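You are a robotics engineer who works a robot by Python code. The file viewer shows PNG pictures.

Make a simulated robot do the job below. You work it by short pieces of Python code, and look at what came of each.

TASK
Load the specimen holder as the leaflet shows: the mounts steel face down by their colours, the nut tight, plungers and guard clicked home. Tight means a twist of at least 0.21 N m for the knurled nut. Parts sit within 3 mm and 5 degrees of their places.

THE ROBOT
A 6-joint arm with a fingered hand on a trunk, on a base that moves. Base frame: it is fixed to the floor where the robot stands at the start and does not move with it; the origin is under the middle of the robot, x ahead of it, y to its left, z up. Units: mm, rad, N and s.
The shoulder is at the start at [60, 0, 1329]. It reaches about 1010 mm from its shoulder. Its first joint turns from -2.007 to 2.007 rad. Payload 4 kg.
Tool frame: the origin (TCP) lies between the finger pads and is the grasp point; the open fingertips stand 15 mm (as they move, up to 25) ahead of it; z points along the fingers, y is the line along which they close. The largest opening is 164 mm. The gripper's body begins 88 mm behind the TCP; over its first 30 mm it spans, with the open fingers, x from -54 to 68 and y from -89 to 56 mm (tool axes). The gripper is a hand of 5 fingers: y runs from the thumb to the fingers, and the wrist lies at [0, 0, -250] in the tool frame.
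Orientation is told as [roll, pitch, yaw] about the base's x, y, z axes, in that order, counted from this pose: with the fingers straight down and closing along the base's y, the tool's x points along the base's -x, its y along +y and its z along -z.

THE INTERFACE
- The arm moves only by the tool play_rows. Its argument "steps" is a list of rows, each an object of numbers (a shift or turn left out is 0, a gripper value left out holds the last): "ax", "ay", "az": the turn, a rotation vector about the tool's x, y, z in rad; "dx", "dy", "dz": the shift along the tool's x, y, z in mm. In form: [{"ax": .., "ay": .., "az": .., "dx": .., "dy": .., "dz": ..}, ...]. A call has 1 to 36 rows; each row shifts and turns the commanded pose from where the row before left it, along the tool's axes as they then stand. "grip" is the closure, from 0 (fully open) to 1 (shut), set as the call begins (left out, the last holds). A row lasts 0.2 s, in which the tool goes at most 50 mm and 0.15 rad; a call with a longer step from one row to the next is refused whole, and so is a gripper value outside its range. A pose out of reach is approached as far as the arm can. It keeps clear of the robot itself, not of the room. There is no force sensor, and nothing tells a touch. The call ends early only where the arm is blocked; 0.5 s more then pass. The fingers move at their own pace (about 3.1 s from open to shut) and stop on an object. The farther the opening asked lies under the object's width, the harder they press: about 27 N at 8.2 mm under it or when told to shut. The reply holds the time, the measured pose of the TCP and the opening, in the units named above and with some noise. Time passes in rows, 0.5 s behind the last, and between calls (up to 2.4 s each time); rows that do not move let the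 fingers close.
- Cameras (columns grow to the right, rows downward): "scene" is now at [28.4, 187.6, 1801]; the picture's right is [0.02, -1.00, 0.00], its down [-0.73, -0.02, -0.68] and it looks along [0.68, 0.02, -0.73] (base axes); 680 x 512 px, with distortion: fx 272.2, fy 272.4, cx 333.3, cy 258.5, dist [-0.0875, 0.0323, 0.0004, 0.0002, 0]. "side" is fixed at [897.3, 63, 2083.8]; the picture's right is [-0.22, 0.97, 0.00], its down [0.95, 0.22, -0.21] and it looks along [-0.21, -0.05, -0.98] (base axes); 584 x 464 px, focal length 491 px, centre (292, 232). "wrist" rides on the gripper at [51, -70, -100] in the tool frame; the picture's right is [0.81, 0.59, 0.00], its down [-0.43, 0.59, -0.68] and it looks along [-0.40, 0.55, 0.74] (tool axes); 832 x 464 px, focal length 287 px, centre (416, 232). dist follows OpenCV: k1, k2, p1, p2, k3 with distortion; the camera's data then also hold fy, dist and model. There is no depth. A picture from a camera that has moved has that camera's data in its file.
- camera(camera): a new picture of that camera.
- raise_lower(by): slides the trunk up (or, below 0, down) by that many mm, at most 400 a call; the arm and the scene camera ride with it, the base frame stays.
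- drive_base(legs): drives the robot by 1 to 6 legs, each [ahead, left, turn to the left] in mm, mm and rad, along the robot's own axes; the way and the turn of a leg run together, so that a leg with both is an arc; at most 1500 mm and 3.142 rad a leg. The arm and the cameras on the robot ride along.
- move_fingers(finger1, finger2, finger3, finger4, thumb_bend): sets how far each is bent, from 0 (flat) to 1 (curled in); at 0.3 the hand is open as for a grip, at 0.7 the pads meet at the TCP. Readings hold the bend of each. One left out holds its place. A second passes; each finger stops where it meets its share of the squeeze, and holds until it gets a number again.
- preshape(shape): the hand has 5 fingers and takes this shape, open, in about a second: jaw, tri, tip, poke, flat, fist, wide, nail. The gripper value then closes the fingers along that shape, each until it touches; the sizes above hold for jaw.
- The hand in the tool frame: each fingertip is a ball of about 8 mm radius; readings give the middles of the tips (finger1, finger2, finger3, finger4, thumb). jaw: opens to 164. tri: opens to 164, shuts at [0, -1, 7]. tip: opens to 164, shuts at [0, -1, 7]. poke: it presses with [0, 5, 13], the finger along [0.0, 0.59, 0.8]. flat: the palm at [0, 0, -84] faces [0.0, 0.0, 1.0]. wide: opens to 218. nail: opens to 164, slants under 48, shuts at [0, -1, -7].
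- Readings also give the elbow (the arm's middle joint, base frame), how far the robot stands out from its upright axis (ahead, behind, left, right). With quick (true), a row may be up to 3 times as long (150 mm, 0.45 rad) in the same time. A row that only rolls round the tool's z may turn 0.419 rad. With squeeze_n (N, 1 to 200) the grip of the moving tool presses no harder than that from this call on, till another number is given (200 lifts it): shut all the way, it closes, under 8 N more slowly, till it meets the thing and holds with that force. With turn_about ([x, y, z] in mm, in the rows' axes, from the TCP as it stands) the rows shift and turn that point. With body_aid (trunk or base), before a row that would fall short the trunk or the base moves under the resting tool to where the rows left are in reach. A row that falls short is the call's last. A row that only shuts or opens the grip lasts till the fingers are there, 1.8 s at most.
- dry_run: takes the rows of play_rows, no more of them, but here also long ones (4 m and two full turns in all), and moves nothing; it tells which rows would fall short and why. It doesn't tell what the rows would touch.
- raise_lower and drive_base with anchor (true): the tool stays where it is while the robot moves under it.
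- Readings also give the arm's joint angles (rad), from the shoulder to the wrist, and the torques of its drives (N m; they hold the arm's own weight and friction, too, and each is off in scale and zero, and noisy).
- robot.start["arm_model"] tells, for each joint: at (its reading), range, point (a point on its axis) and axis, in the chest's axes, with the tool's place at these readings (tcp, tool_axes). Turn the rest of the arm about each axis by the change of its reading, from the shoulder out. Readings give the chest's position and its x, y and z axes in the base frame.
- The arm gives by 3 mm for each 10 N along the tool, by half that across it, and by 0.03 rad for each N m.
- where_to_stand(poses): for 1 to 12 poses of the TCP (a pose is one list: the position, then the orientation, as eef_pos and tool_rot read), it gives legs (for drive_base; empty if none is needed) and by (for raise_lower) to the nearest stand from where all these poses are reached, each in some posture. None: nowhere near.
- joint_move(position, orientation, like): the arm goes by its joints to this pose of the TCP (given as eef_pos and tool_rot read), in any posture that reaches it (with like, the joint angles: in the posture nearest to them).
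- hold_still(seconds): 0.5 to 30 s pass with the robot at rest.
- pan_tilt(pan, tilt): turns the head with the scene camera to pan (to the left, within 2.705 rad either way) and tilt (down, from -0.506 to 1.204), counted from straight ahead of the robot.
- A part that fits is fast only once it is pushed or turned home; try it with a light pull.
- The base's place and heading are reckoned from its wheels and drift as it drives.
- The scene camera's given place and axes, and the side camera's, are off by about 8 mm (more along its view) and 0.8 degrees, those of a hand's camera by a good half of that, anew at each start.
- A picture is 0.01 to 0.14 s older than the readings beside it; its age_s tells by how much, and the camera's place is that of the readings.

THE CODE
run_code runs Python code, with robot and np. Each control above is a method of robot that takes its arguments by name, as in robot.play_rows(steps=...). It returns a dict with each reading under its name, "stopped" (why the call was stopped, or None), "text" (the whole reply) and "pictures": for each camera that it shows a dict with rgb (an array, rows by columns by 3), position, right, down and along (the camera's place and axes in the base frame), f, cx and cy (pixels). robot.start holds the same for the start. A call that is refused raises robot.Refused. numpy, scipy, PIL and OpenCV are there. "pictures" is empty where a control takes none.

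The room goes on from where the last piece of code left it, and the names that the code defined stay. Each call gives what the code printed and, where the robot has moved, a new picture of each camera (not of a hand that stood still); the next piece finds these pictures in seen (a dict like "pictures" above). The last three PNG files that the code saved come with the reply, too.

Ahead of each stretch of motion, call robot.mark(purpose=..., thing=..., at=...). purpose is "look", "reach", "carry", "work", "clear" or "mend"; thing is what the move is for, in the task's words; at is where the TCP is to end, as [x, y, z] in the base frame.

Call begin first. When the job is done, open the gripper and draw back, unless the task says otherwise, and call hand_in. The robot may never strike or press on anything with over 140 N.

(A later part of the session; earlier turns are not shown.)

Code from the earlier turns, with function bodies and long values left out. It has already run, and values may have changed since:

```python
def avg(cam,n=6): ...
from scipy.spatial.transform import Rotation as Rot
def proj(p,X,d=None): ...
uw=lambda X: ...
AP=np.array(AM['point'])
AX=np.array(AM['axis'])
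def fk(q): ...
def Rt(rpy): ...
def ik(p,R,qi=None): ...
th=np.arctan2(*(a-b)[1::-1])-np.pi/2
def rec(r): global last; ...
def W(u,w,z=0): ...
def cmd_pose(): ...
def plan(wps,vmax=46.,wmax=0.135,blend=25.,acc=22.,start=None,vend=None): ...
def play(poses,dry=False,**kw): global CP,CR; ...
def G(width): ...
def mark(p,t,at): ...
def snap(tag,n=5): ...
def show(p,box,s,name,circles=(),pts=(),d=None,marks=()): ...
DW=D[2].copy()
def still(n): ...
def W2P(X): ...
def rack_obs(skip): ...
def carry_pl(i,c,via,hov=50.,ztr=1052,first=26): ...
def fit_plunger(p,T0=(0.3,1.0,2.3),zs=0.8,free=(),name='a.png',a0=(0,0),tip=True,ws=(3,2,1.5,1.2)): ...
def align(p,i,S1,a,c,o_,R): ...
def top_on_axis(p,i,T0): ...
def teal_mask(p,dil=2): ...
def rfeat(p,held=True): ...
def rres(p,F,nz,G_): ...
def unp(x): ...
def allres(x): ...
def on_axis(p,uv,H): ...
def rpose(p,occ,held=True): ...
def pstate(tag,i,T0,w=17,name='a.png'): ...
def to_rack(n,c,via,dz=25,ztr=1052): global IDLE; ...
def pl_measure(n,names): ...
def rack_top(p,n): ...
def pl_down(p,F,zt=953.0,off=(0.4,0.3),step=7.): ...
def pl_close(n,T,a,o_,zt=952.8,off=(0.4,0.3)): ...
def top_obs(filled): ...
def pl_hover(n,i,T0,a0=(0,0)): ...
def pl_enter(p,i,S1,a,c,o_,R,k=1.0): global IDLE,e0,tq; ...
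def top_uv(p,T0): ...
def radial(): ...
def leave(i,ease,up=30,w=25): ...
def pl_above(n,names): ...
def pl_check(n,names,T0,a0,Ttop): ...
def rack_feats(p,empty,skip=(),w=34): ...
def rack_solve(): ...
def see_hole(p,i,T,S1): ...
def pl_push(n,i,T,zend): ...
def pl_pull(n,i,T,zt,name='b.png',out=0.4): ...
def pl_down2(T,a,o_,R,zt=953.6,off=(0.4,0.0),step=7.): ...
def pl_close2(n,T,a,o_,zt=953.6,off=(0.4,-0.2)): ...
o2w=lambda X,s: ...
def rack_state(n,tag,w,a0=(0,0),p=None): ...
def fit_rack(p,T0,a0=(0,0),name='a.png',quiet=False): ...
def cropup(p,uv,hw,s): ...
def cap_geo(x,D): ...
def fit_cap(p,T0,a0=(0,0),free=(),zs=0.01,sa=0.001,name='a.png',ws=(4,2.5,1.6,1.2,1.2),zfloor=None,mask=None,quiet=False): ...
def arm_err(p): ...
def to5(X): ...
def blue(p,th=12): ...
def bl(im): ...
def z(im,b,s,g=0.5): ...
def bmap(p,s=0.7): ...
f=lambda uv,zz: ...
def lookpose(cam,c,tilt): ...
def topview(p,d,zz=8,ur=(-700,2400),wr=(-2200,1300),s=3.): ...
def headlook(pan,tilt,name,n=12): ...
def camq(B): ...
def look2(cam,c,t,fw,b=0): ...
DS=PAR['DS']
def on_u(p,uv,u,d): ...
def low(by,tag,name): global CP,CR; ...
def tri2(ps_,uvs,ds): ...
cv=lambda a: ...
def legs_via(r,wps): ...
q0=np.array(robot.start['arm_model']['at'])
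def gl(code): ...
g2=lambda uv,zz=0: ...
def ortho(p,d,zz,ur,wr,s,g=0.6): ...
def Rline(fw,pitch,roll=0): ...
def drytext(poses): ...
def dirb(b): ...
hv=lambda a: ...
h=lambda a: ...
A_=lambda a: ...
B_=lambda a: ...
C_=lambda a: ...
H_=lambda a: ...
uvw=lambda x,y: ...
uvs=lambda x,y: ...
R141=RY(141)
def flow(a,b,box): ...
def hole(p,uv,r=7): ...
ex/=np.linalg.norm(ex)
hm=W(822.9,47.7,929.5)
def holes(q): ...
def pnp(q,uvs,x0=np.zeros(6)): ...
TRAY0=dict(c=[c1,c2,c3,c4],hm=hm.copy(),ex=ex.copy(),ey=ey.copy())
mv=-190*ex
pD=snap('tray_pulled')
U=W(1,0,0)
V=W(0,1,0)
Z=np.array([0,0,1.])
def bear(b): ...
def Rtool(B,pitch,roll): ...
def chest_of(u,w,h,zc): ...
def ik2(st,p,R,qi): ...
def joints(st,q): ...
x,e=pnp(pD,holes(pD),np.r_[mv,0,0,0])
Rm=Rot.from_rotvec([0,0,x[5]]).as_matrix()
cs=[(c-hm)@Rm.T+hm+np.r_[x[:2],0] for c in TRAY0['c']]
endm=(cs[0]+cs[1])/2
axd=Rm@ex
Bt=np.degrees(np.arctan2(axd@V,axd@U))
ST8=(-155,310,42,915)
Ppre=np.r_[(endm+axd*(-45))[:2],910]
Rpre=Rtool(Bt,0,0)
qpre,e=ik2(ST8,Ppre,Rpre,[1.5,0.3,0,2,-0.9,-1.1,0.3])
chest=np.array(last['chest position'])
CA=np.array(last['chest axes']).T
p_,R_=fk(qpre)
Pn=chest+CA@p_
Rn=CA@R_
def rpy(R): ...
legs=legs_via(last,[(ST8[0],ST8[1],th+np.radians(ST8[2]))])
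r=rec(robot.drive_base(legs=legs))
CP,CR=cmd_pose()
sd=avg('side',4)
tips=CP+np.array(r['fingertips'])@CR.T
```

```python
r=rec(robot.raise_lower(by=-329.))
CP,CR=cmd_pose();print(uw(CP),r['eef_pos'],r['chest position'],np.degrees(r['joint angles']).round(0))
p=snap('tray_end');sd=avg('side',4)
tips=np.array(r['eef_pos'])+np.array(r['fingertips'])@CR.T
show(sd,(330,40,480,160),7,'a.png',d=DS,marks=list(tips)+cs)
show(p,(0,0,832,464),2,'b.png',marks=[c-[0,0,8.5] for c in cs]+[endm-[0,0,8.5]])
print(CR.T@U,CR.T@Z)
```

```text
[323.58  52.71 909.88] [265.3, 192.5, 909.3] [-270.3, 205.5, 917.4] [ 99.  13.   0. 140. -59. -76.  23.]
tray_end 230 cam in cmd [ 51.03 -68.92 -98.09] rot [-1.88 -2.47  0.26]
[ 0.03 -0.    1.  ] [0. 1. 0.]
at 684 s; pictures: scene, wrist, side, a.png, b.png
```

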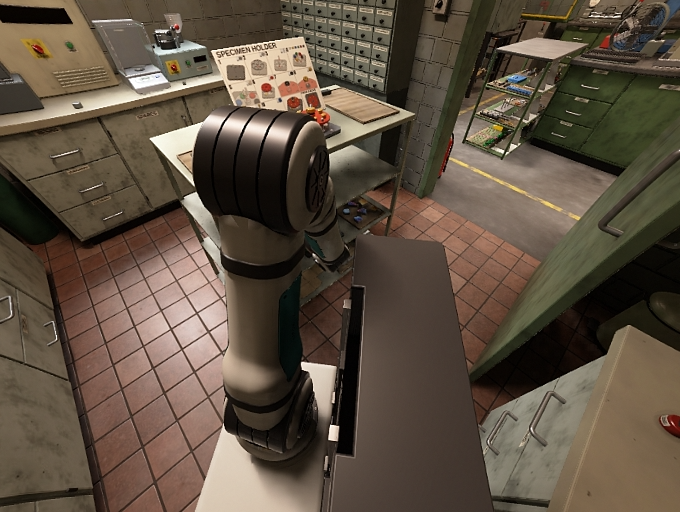

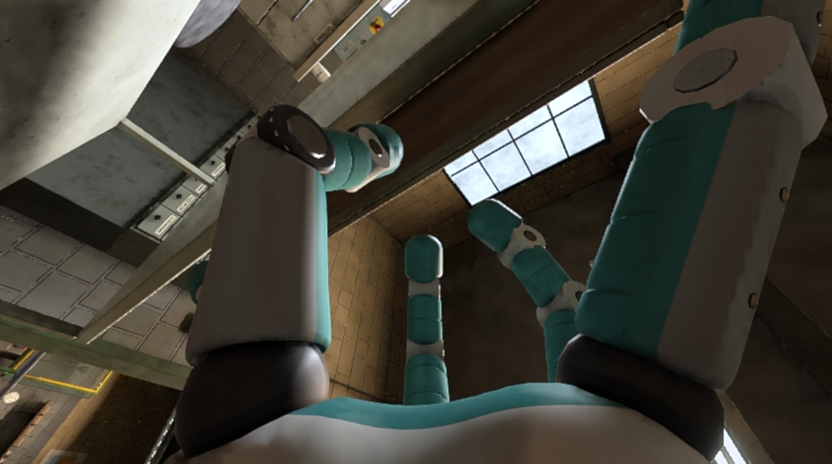

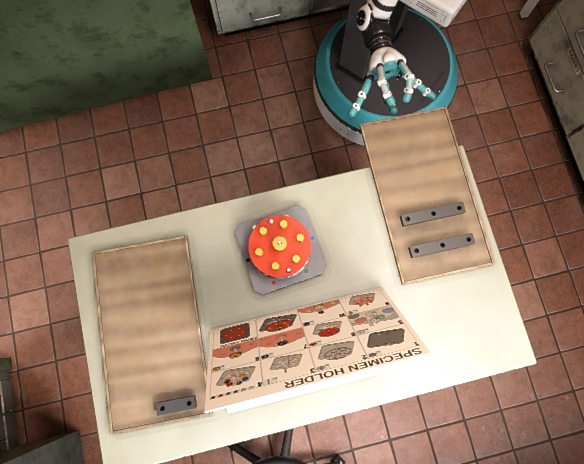

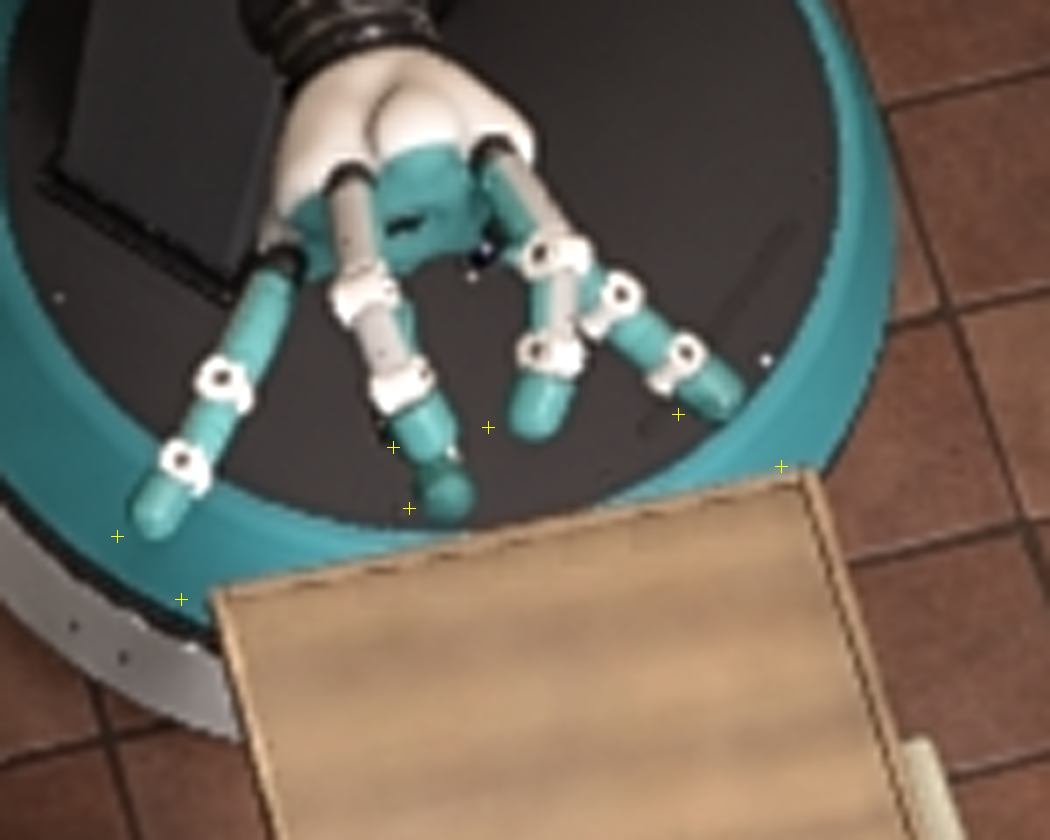

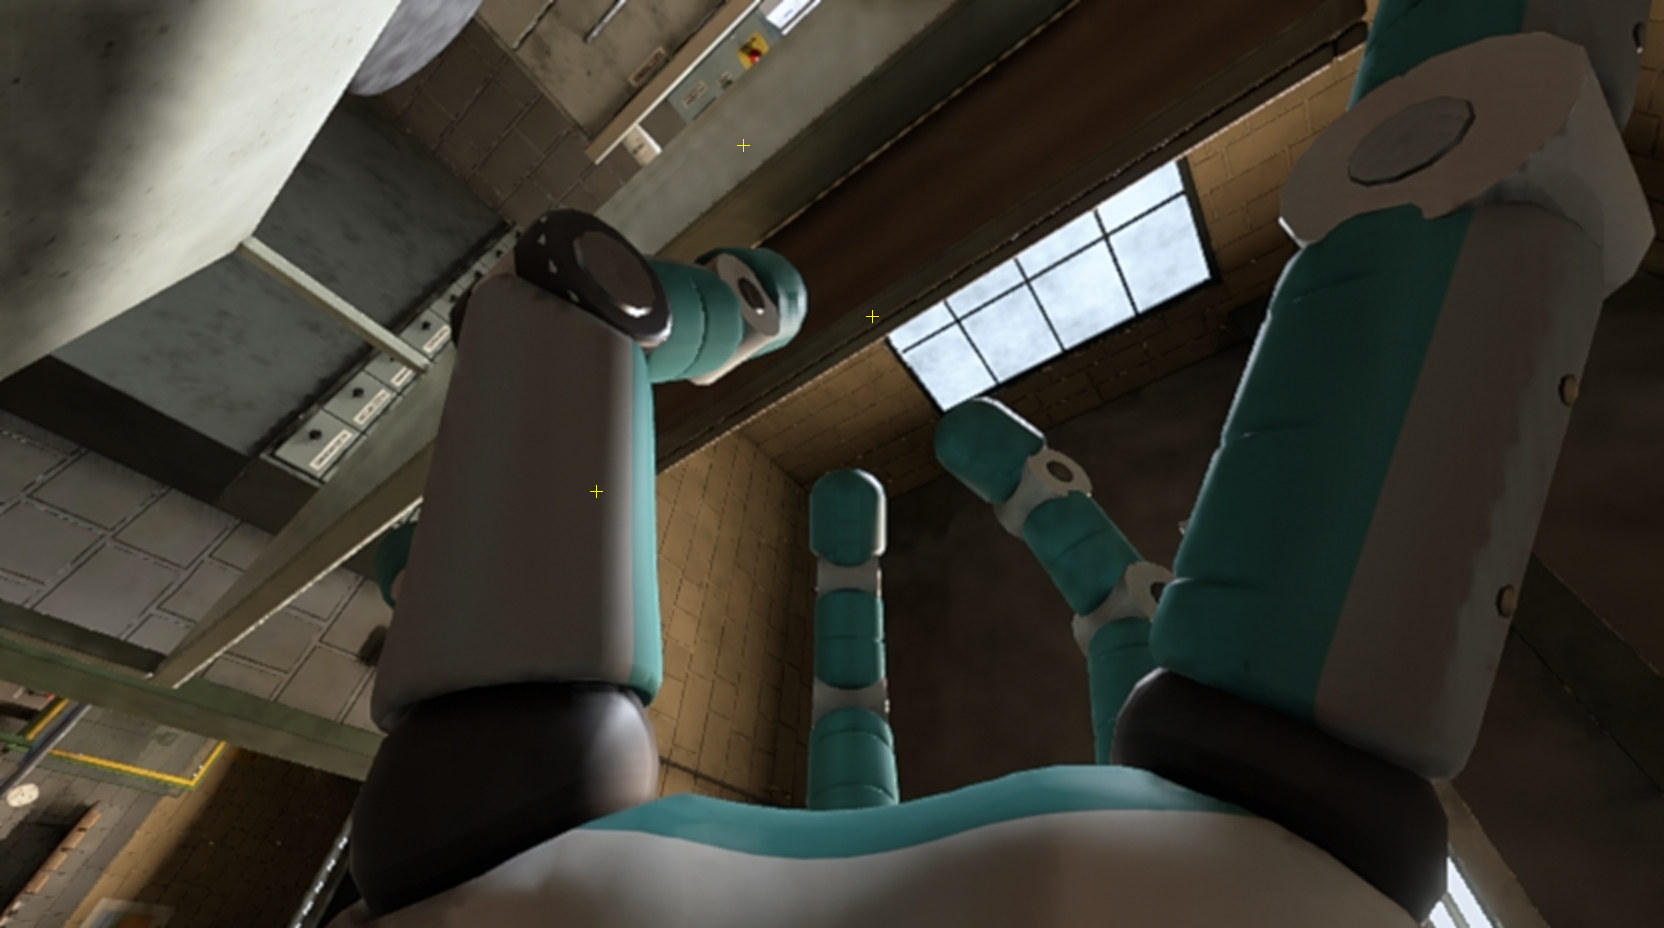

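```python
pg=dict(p);pg['rgb']=np.clip((p['rgb']/255.)**0.45*255*1.3,0,255).astype(np.uint8)
ln=lambda a,b,n=30:np.linspace(a,b,n)
low=[c-[0,0,8.5] for c in cs]
show(pg,(320,0,700,250),4,'a.png',pts=[proj(p,ln(low[0],low[1]),DW),proj(p,ln(cs[0],cs[1]),DW),proj(p,ln(W(477,-300,908),W(477,191,908),60),DW)])
```

```text
at 684 s; pictures: a.png
```

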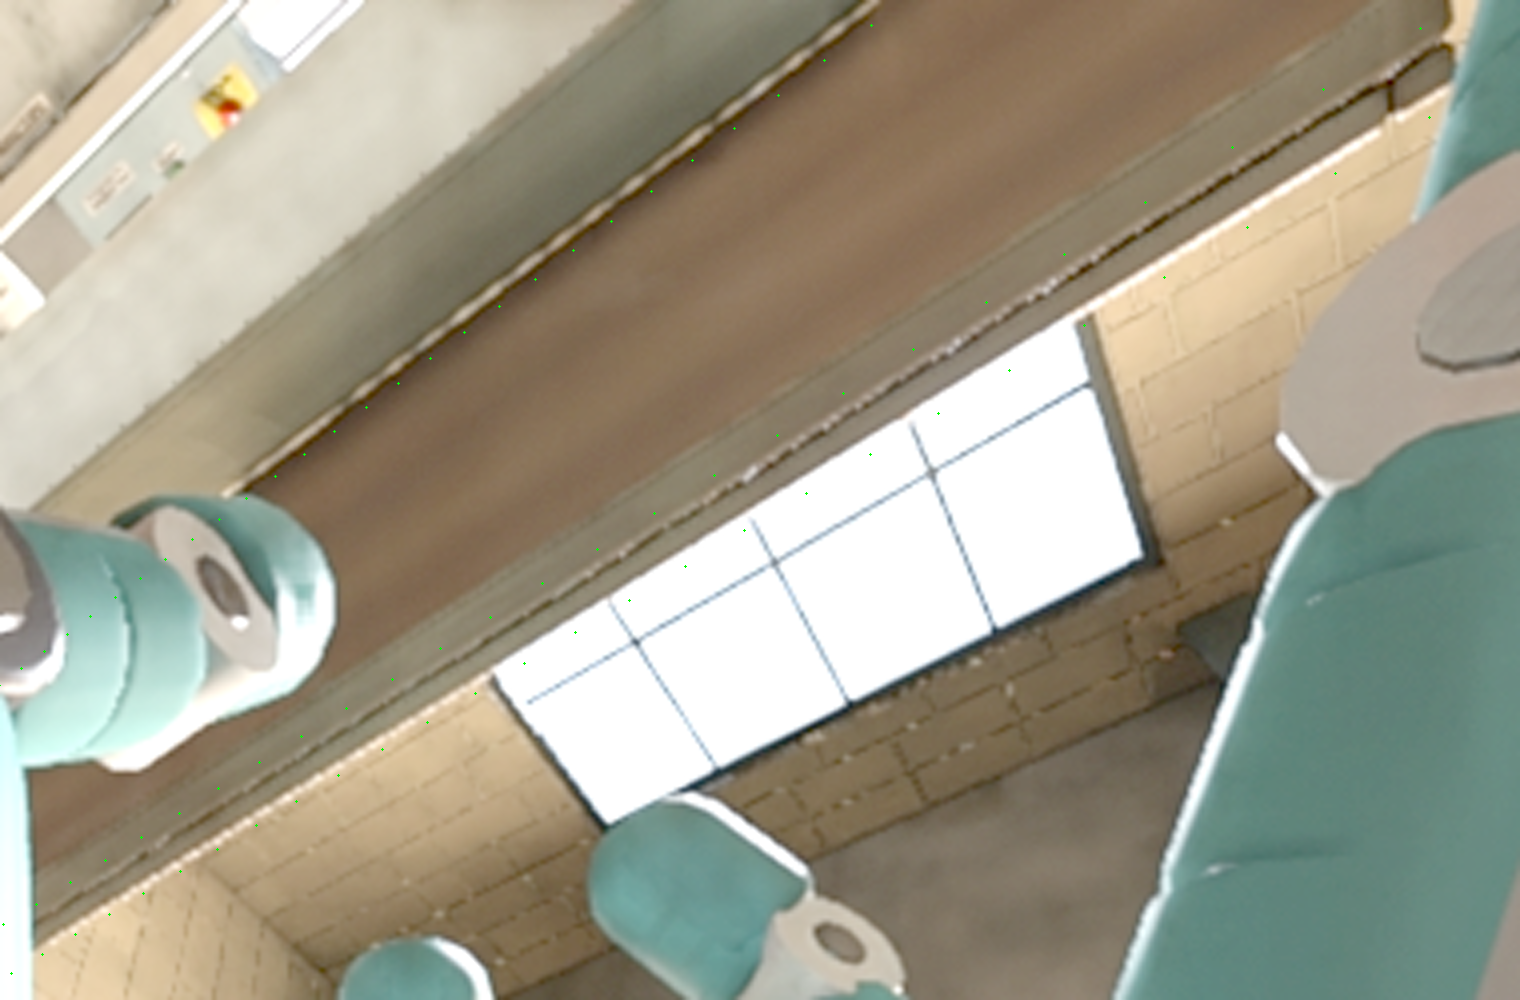

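```python
E8=W(366.5,58.5,0);Rg=Rtool(Bt,0,0)
mark('mend','tray as a rake for the guard',np.r_[(E8+axd*84)[:2],907.5])
r=play(plan([(np.r_[(E8-axd*20)[:2],907.5],Rg,10),(np.r_[(E8+axd*50)[:2],907.5],Rg)],vmax=25,acc=10),grip=G(40))
p2=snap('tray_end2');sd=avg('side',4)
pg=dict(p2);pg['rgb']=np.clip((p2['rgb']/255.)**0.45*255*1.3,0,255).astype(np.uint8)
lo=[E8+s*bear(Bt+90)*114.5+Z*905.7 for s in(-1,1)]
show(pg,(0,0,832,464),2,'b.png',pts=[proj(p2,ln(*lo,60),DW),proj(p2,ln(*lo,60)+Z*10,DW),proj(p2,ln(W(480,-300,905.7),W(480,191,905.7),60),DW)])
show(sd,(330,50,480,170),7,'a.png',d=DS)
print(r['fingertips'],r['joint torques'])
```

```text
t 685.7 cmd [345.47 239.68 907.5 ] err [-0.27  0.42  0.6 ] rot err mrad [ 3.66 -0.67  0.71] w 39.8
tray_end2 231 cam in cmd [ 50.96 -69.1  -99.61] rot [-1.66 -1.49  3.01]
[[112.3, -37.3, -10.7], [16.0, 23.0, 4.8], [-16.5, 23.4, 7.1], [-112.4, -36.5, -9.6], [0.5, -28.2, 6.9]] [1.22, -16.39, 0.69, -7.43, 0.47, -1.16, 0.04]
at 686 s; pictures: scene, wrist, side, b.png, a.png
```

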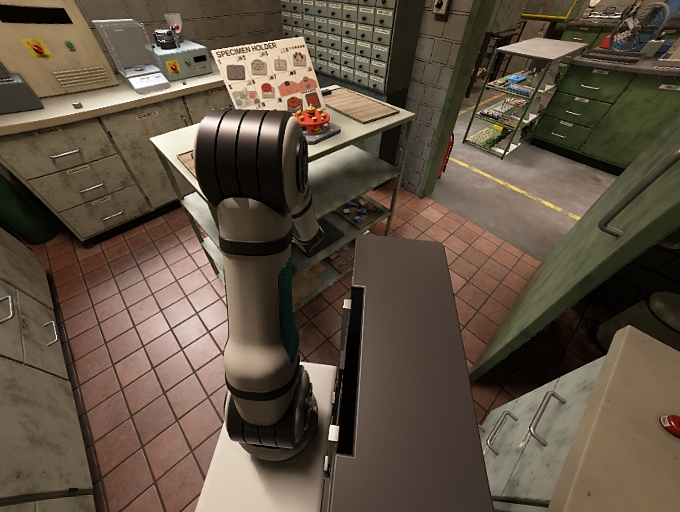

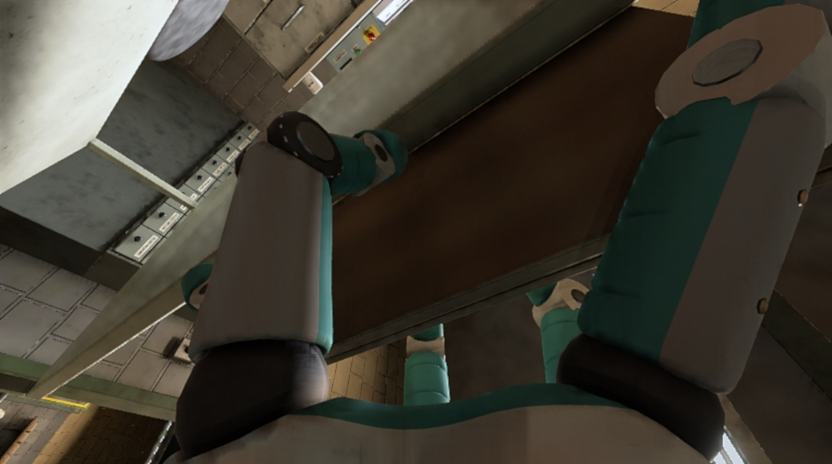

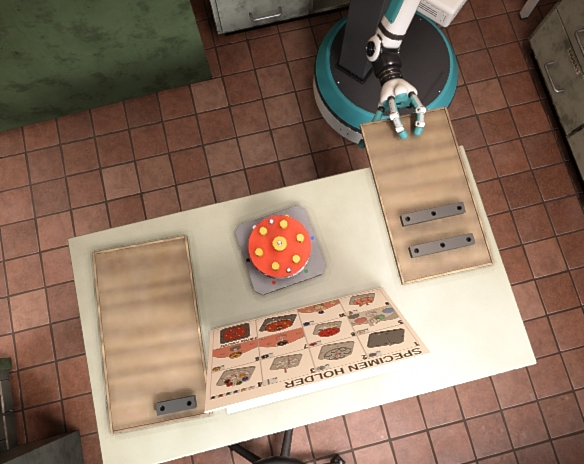

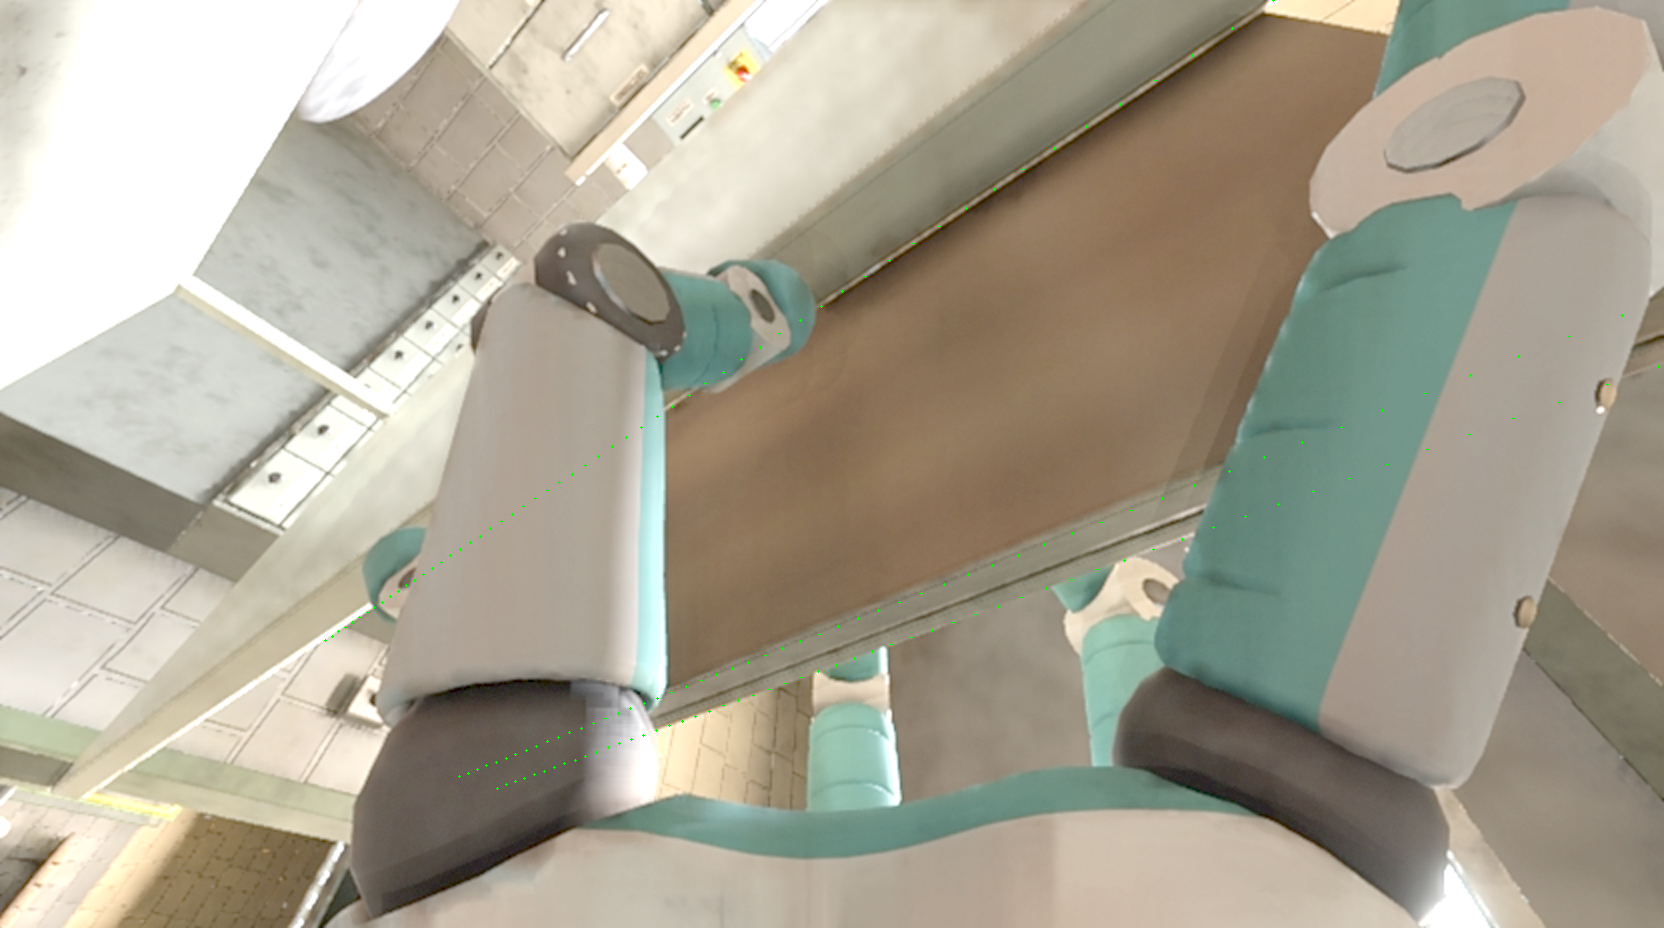

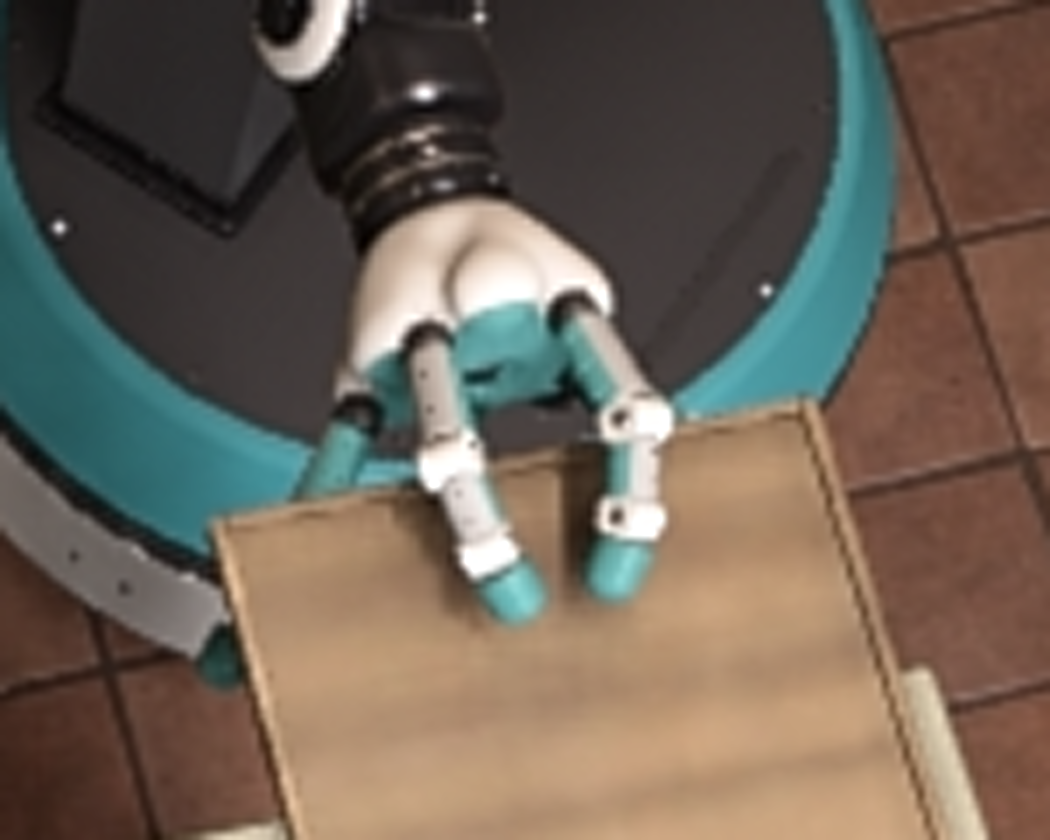

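```python
sdA=sd
r=play(plan([(np.r_[(E8+axd*87.5)[:2],907.0],Rg)],vmax=12,acc=6))
sdB=avg('side',4);print('tray moved',flow(sdA,sdB,(395,195,500,290)), r['joint torques'])
p3=snap('tray_palm')
show(sdB,(330,50,480,170),7,'a.png',d=DS)
pg=dict(p3);pg['rgb']=np.clip((p3['rgb']/255.)**0.45*255*1.3,0,255).astype(np.uint8)
show(pg,(0,0,832,464),2,'b.png',pts=[proj(p3,ln(*lo,60),DW),proj(p3,ln(W(480,-300,905.7),W(480,191,905.7),60),DW)])
```

```text
t 687.0 cmd [379.19 256.1  907.  ] err [-1.49  0.7   0.  ] rot err mrad [ 2.33 -0.2   1.71] w 39.8
tray moved (array([0.07, 0.14], dtype=float32), 0.994) [0.84, -16.75, 0.89, -9.01, 0.71, -1.2, -0.02]
tray_palm 232 cam in cmd [  49.7   -70.7  -100.25] rot [-2.95 -1.14  3.51]
at 687 s; pictures: scene, wrist, side, a.png, b.png
```

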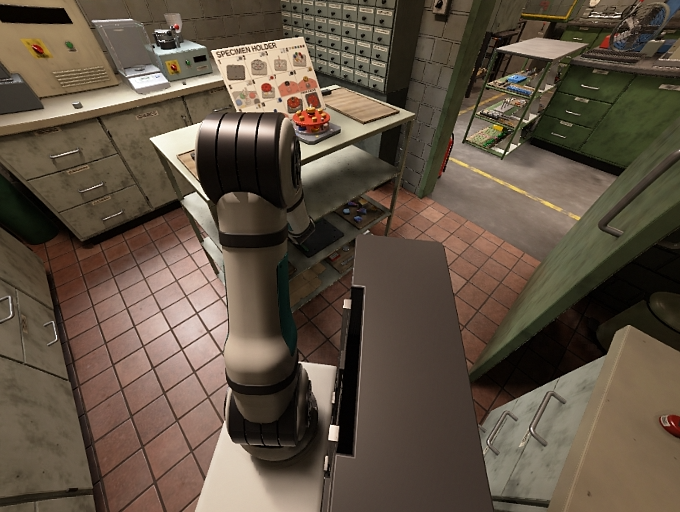

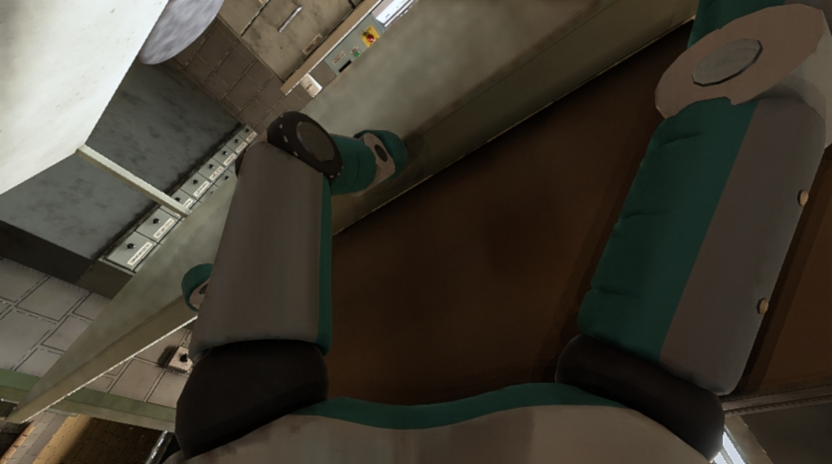

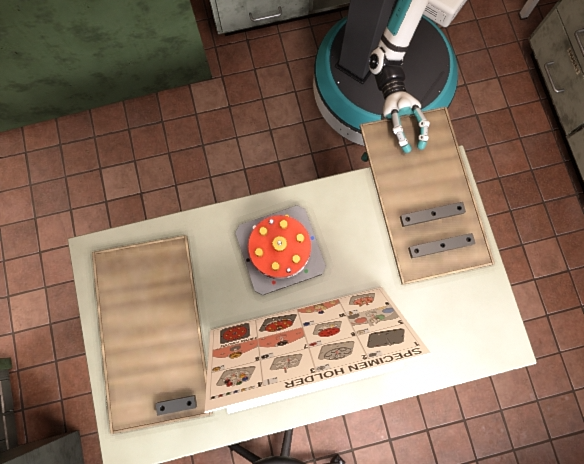

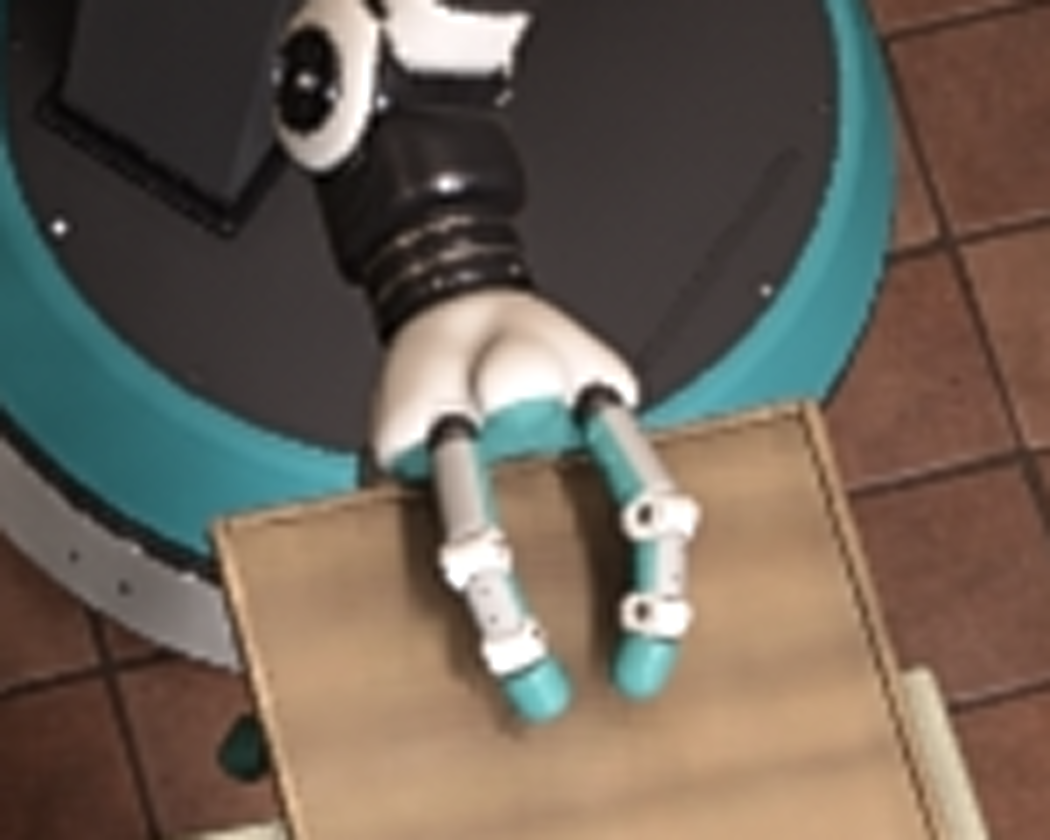

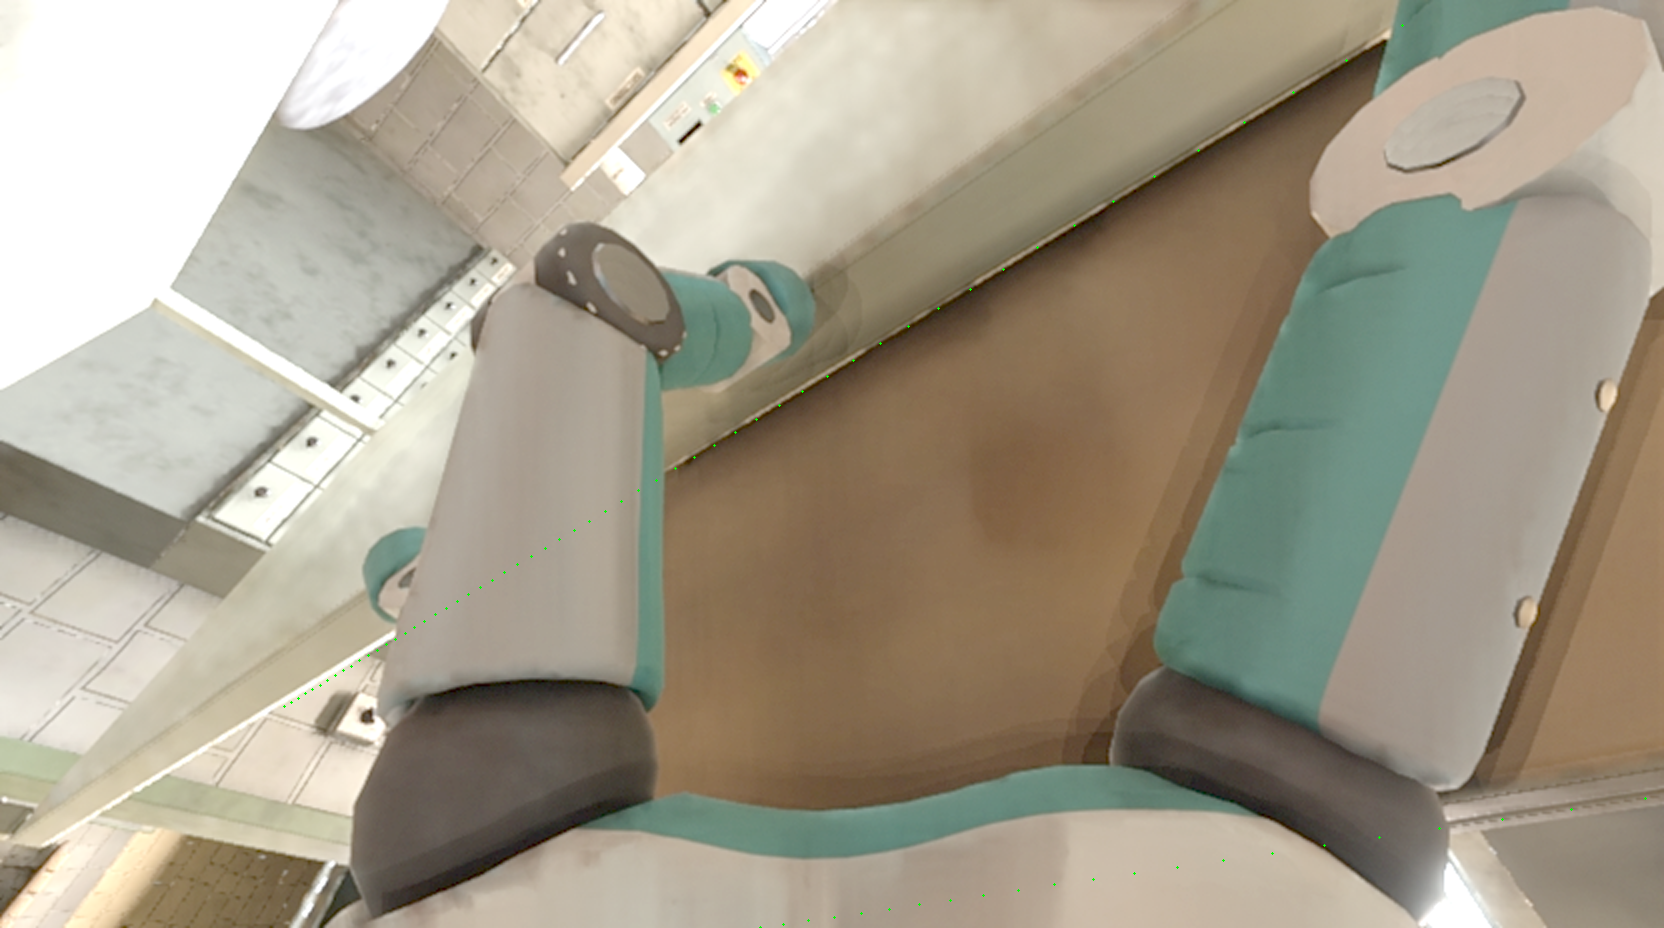

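```python
r=play(still(1),grip=1.0,squeeze_n=200)
print(r['fingertips'],r['joint torques'])
if r['grip_width']>10: r=play(still(2))
p4=snap('tray_grip');tq4=np.array(r['joint torques'])
Pg=CP.copy()
edge=Pg+Rg@np.array([-114.5,-2.,0])
poses=[]
ss=(1-np.cos(np.linspace(0,np.pi,17)[1:]))/2
for s in ss[:8]:
    Rr=Rtool(Bt,0,90*s);poses.append((edge-Rr@np.array([-114.5,-2.,0])+Z*4*min(1,3*s),Rr))
rollposes=[(edge-Rtool(Bt,0,90*s)@np.array([-114.5,-2.,0])+Z*4*min(1,3*s),Rtool(Bt,0,90*s)) for s in ss]
play(rollposes,dry=True)
```

```text
t 688.9 cmd [379.19 256.1  907.  ] err [1.11 0.8  0.  ] rot err mrad [ 2.74 -3.34  1.71] w 5.6
[[109.3, -35.0, -8.8], [7.5, 10.2, 5.7], [-6.6, 10.4, 6.5], [-108.2, -34.9, -6.1], [0.0, -7.0, 6.1]] [1.62, -15.92, 0.93, -8.07, 0.55, -0.8, -0.1]
tray_grip 233 cam in cmd [ 50.55 -69.6  -99.94] rot [-4.06 -1.65  1.29]
16 every row is in reach
at 689 s; pictures: scene, wrist, side
```

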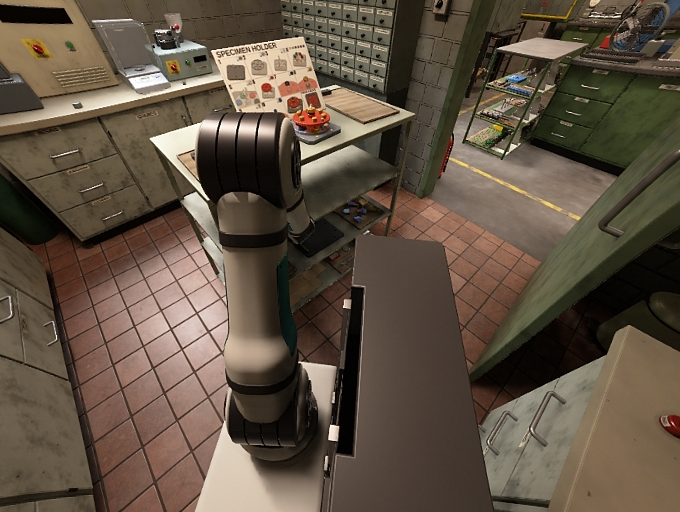

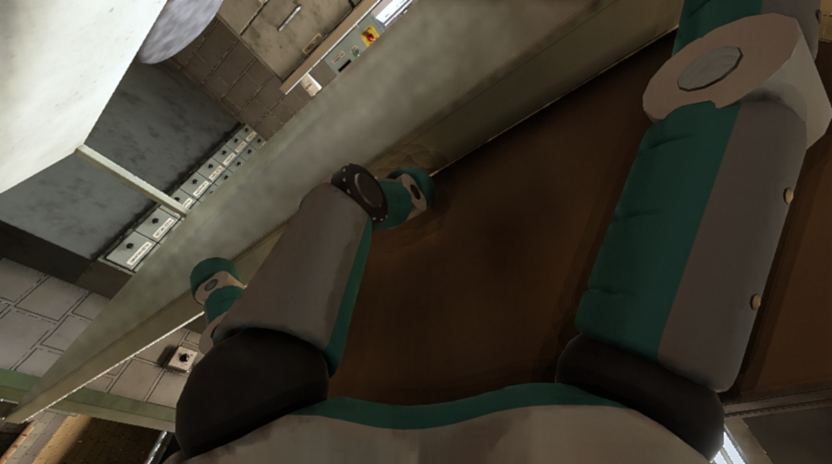

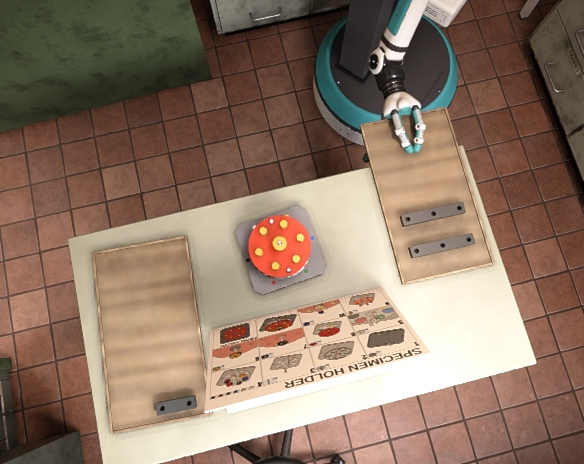

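```python
mark('mend','tray as a rake for the guard',rollposes[-1][0])
r=play(rollposes)
p5=snap('tray_up');sd=avg('side',4)
print(r['fingertips'],r['joint torques'],np.degrees(r['joint angles']).round(0))
show(sd,(300,20,480,300),3.5,'a.png',d=DS)
pg=dict(p5);pg['rgb']=np.clip((p5['rgb']/255.)**0.6*255*1.1,0,255).astype(np.uint8)
def traybox(y=-3): return np.array([[-114.5,y,-84],[114.5,y,-84],[114.5,y,333],[-114.5,y,333]])
tb=CP+traybox()@CR.T
show(pg,(0,0,832,464),2,'b.png',pts=[proj(p5,ln(tb[i],tb[(i+1)%4],60),DW) for i in (2,3)])
```

```text
Traceback (most recent call last):
  File "code370", line 3, in <module>
    r=play(rollposes)
  File "code12", line 57, in play
    r=rec(robot.play_rows(steps=rows[:36],**kw));rows=rows[36:]
          ~~~~~~~~~~~~~~~^^^^^^^^^^^^^^^^^^^^^^
Refused: row 8 steps farther than a row can; nothing moved
at 689 s; pictures: scene, wrist, side
```

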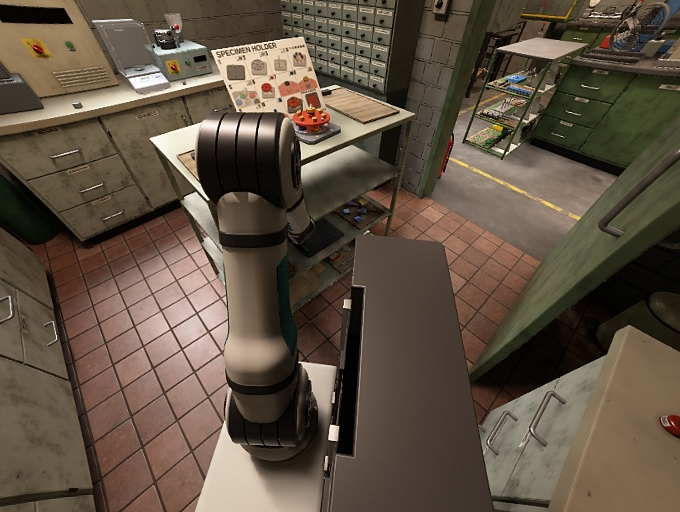

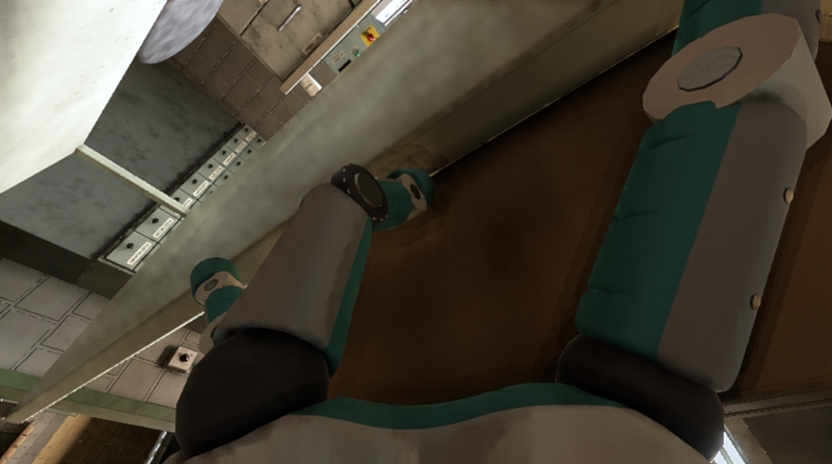

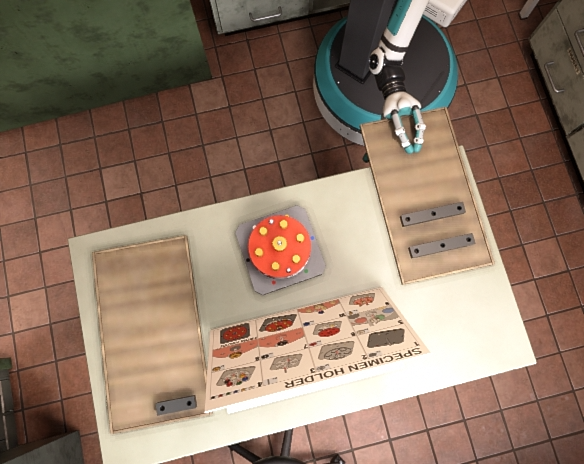

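```python
ss=(1-np.cos(np.linspace(0,np.pi,21)[1:]))/2
rollposes=[(edge-Rtool(Bt,0,90*s)@np.array([-114.5,-2.,0])+Z*4*min(1,3*s),Rtool(Bt,0,90*s)) for s in ss]
r=play(rollposes)
p5=snap('tray_up');sd=avg('side',4)
print(r['fingertips'],r['joint torques'],np.degrees(r['joint angles']).round(0))
show(sd,(300,20,480,300),3.5,'a.png',d=DS)
pg=dict(p5);pg['rgb']=np.clip((p5['rgb']/255.)**0.6*255*1.1,0,255).astype(np.uint8)
def traybox(y=-3): return np.array([[-114.5,y,-84],[114.5,y,-84],[114.5,y,333],[-114.5,y,333]])
tb=CP+traybox()@CR.T
show(pg,(0,0,832,464),2,'b.png',pts=[proj(p5,ln(tb[i],tb[(i+1)%4],60),DW) for i in (2,3)])
```

```text
t 694.2 cmd [ 430.18  151.35 1023.5 ] err [-0.38  0.15  0.4 ] rot err mrad [-0.79 -0.06 -3.49] w 5.6
tray_up 234 cam in cmd [ 50.6  -69.84 -98.11] rot [-3.   -4.29 -3.29]
[[88.5, -28.6, 5.9], [5.2, 9.9, 6.6], [-8.5, 8.9, 6.0], [-100.1, -31.9, 0.1], [-0.2, -7.5, 6.5]] [-0.51, -21.5, 0.64, -12.5, 1.59, -1.74, 0.17] [ 94.  20.   0. 107. -65. -60. 136.]
at 694 s; pictures: scene, wrist, side, a.png, b.png
```

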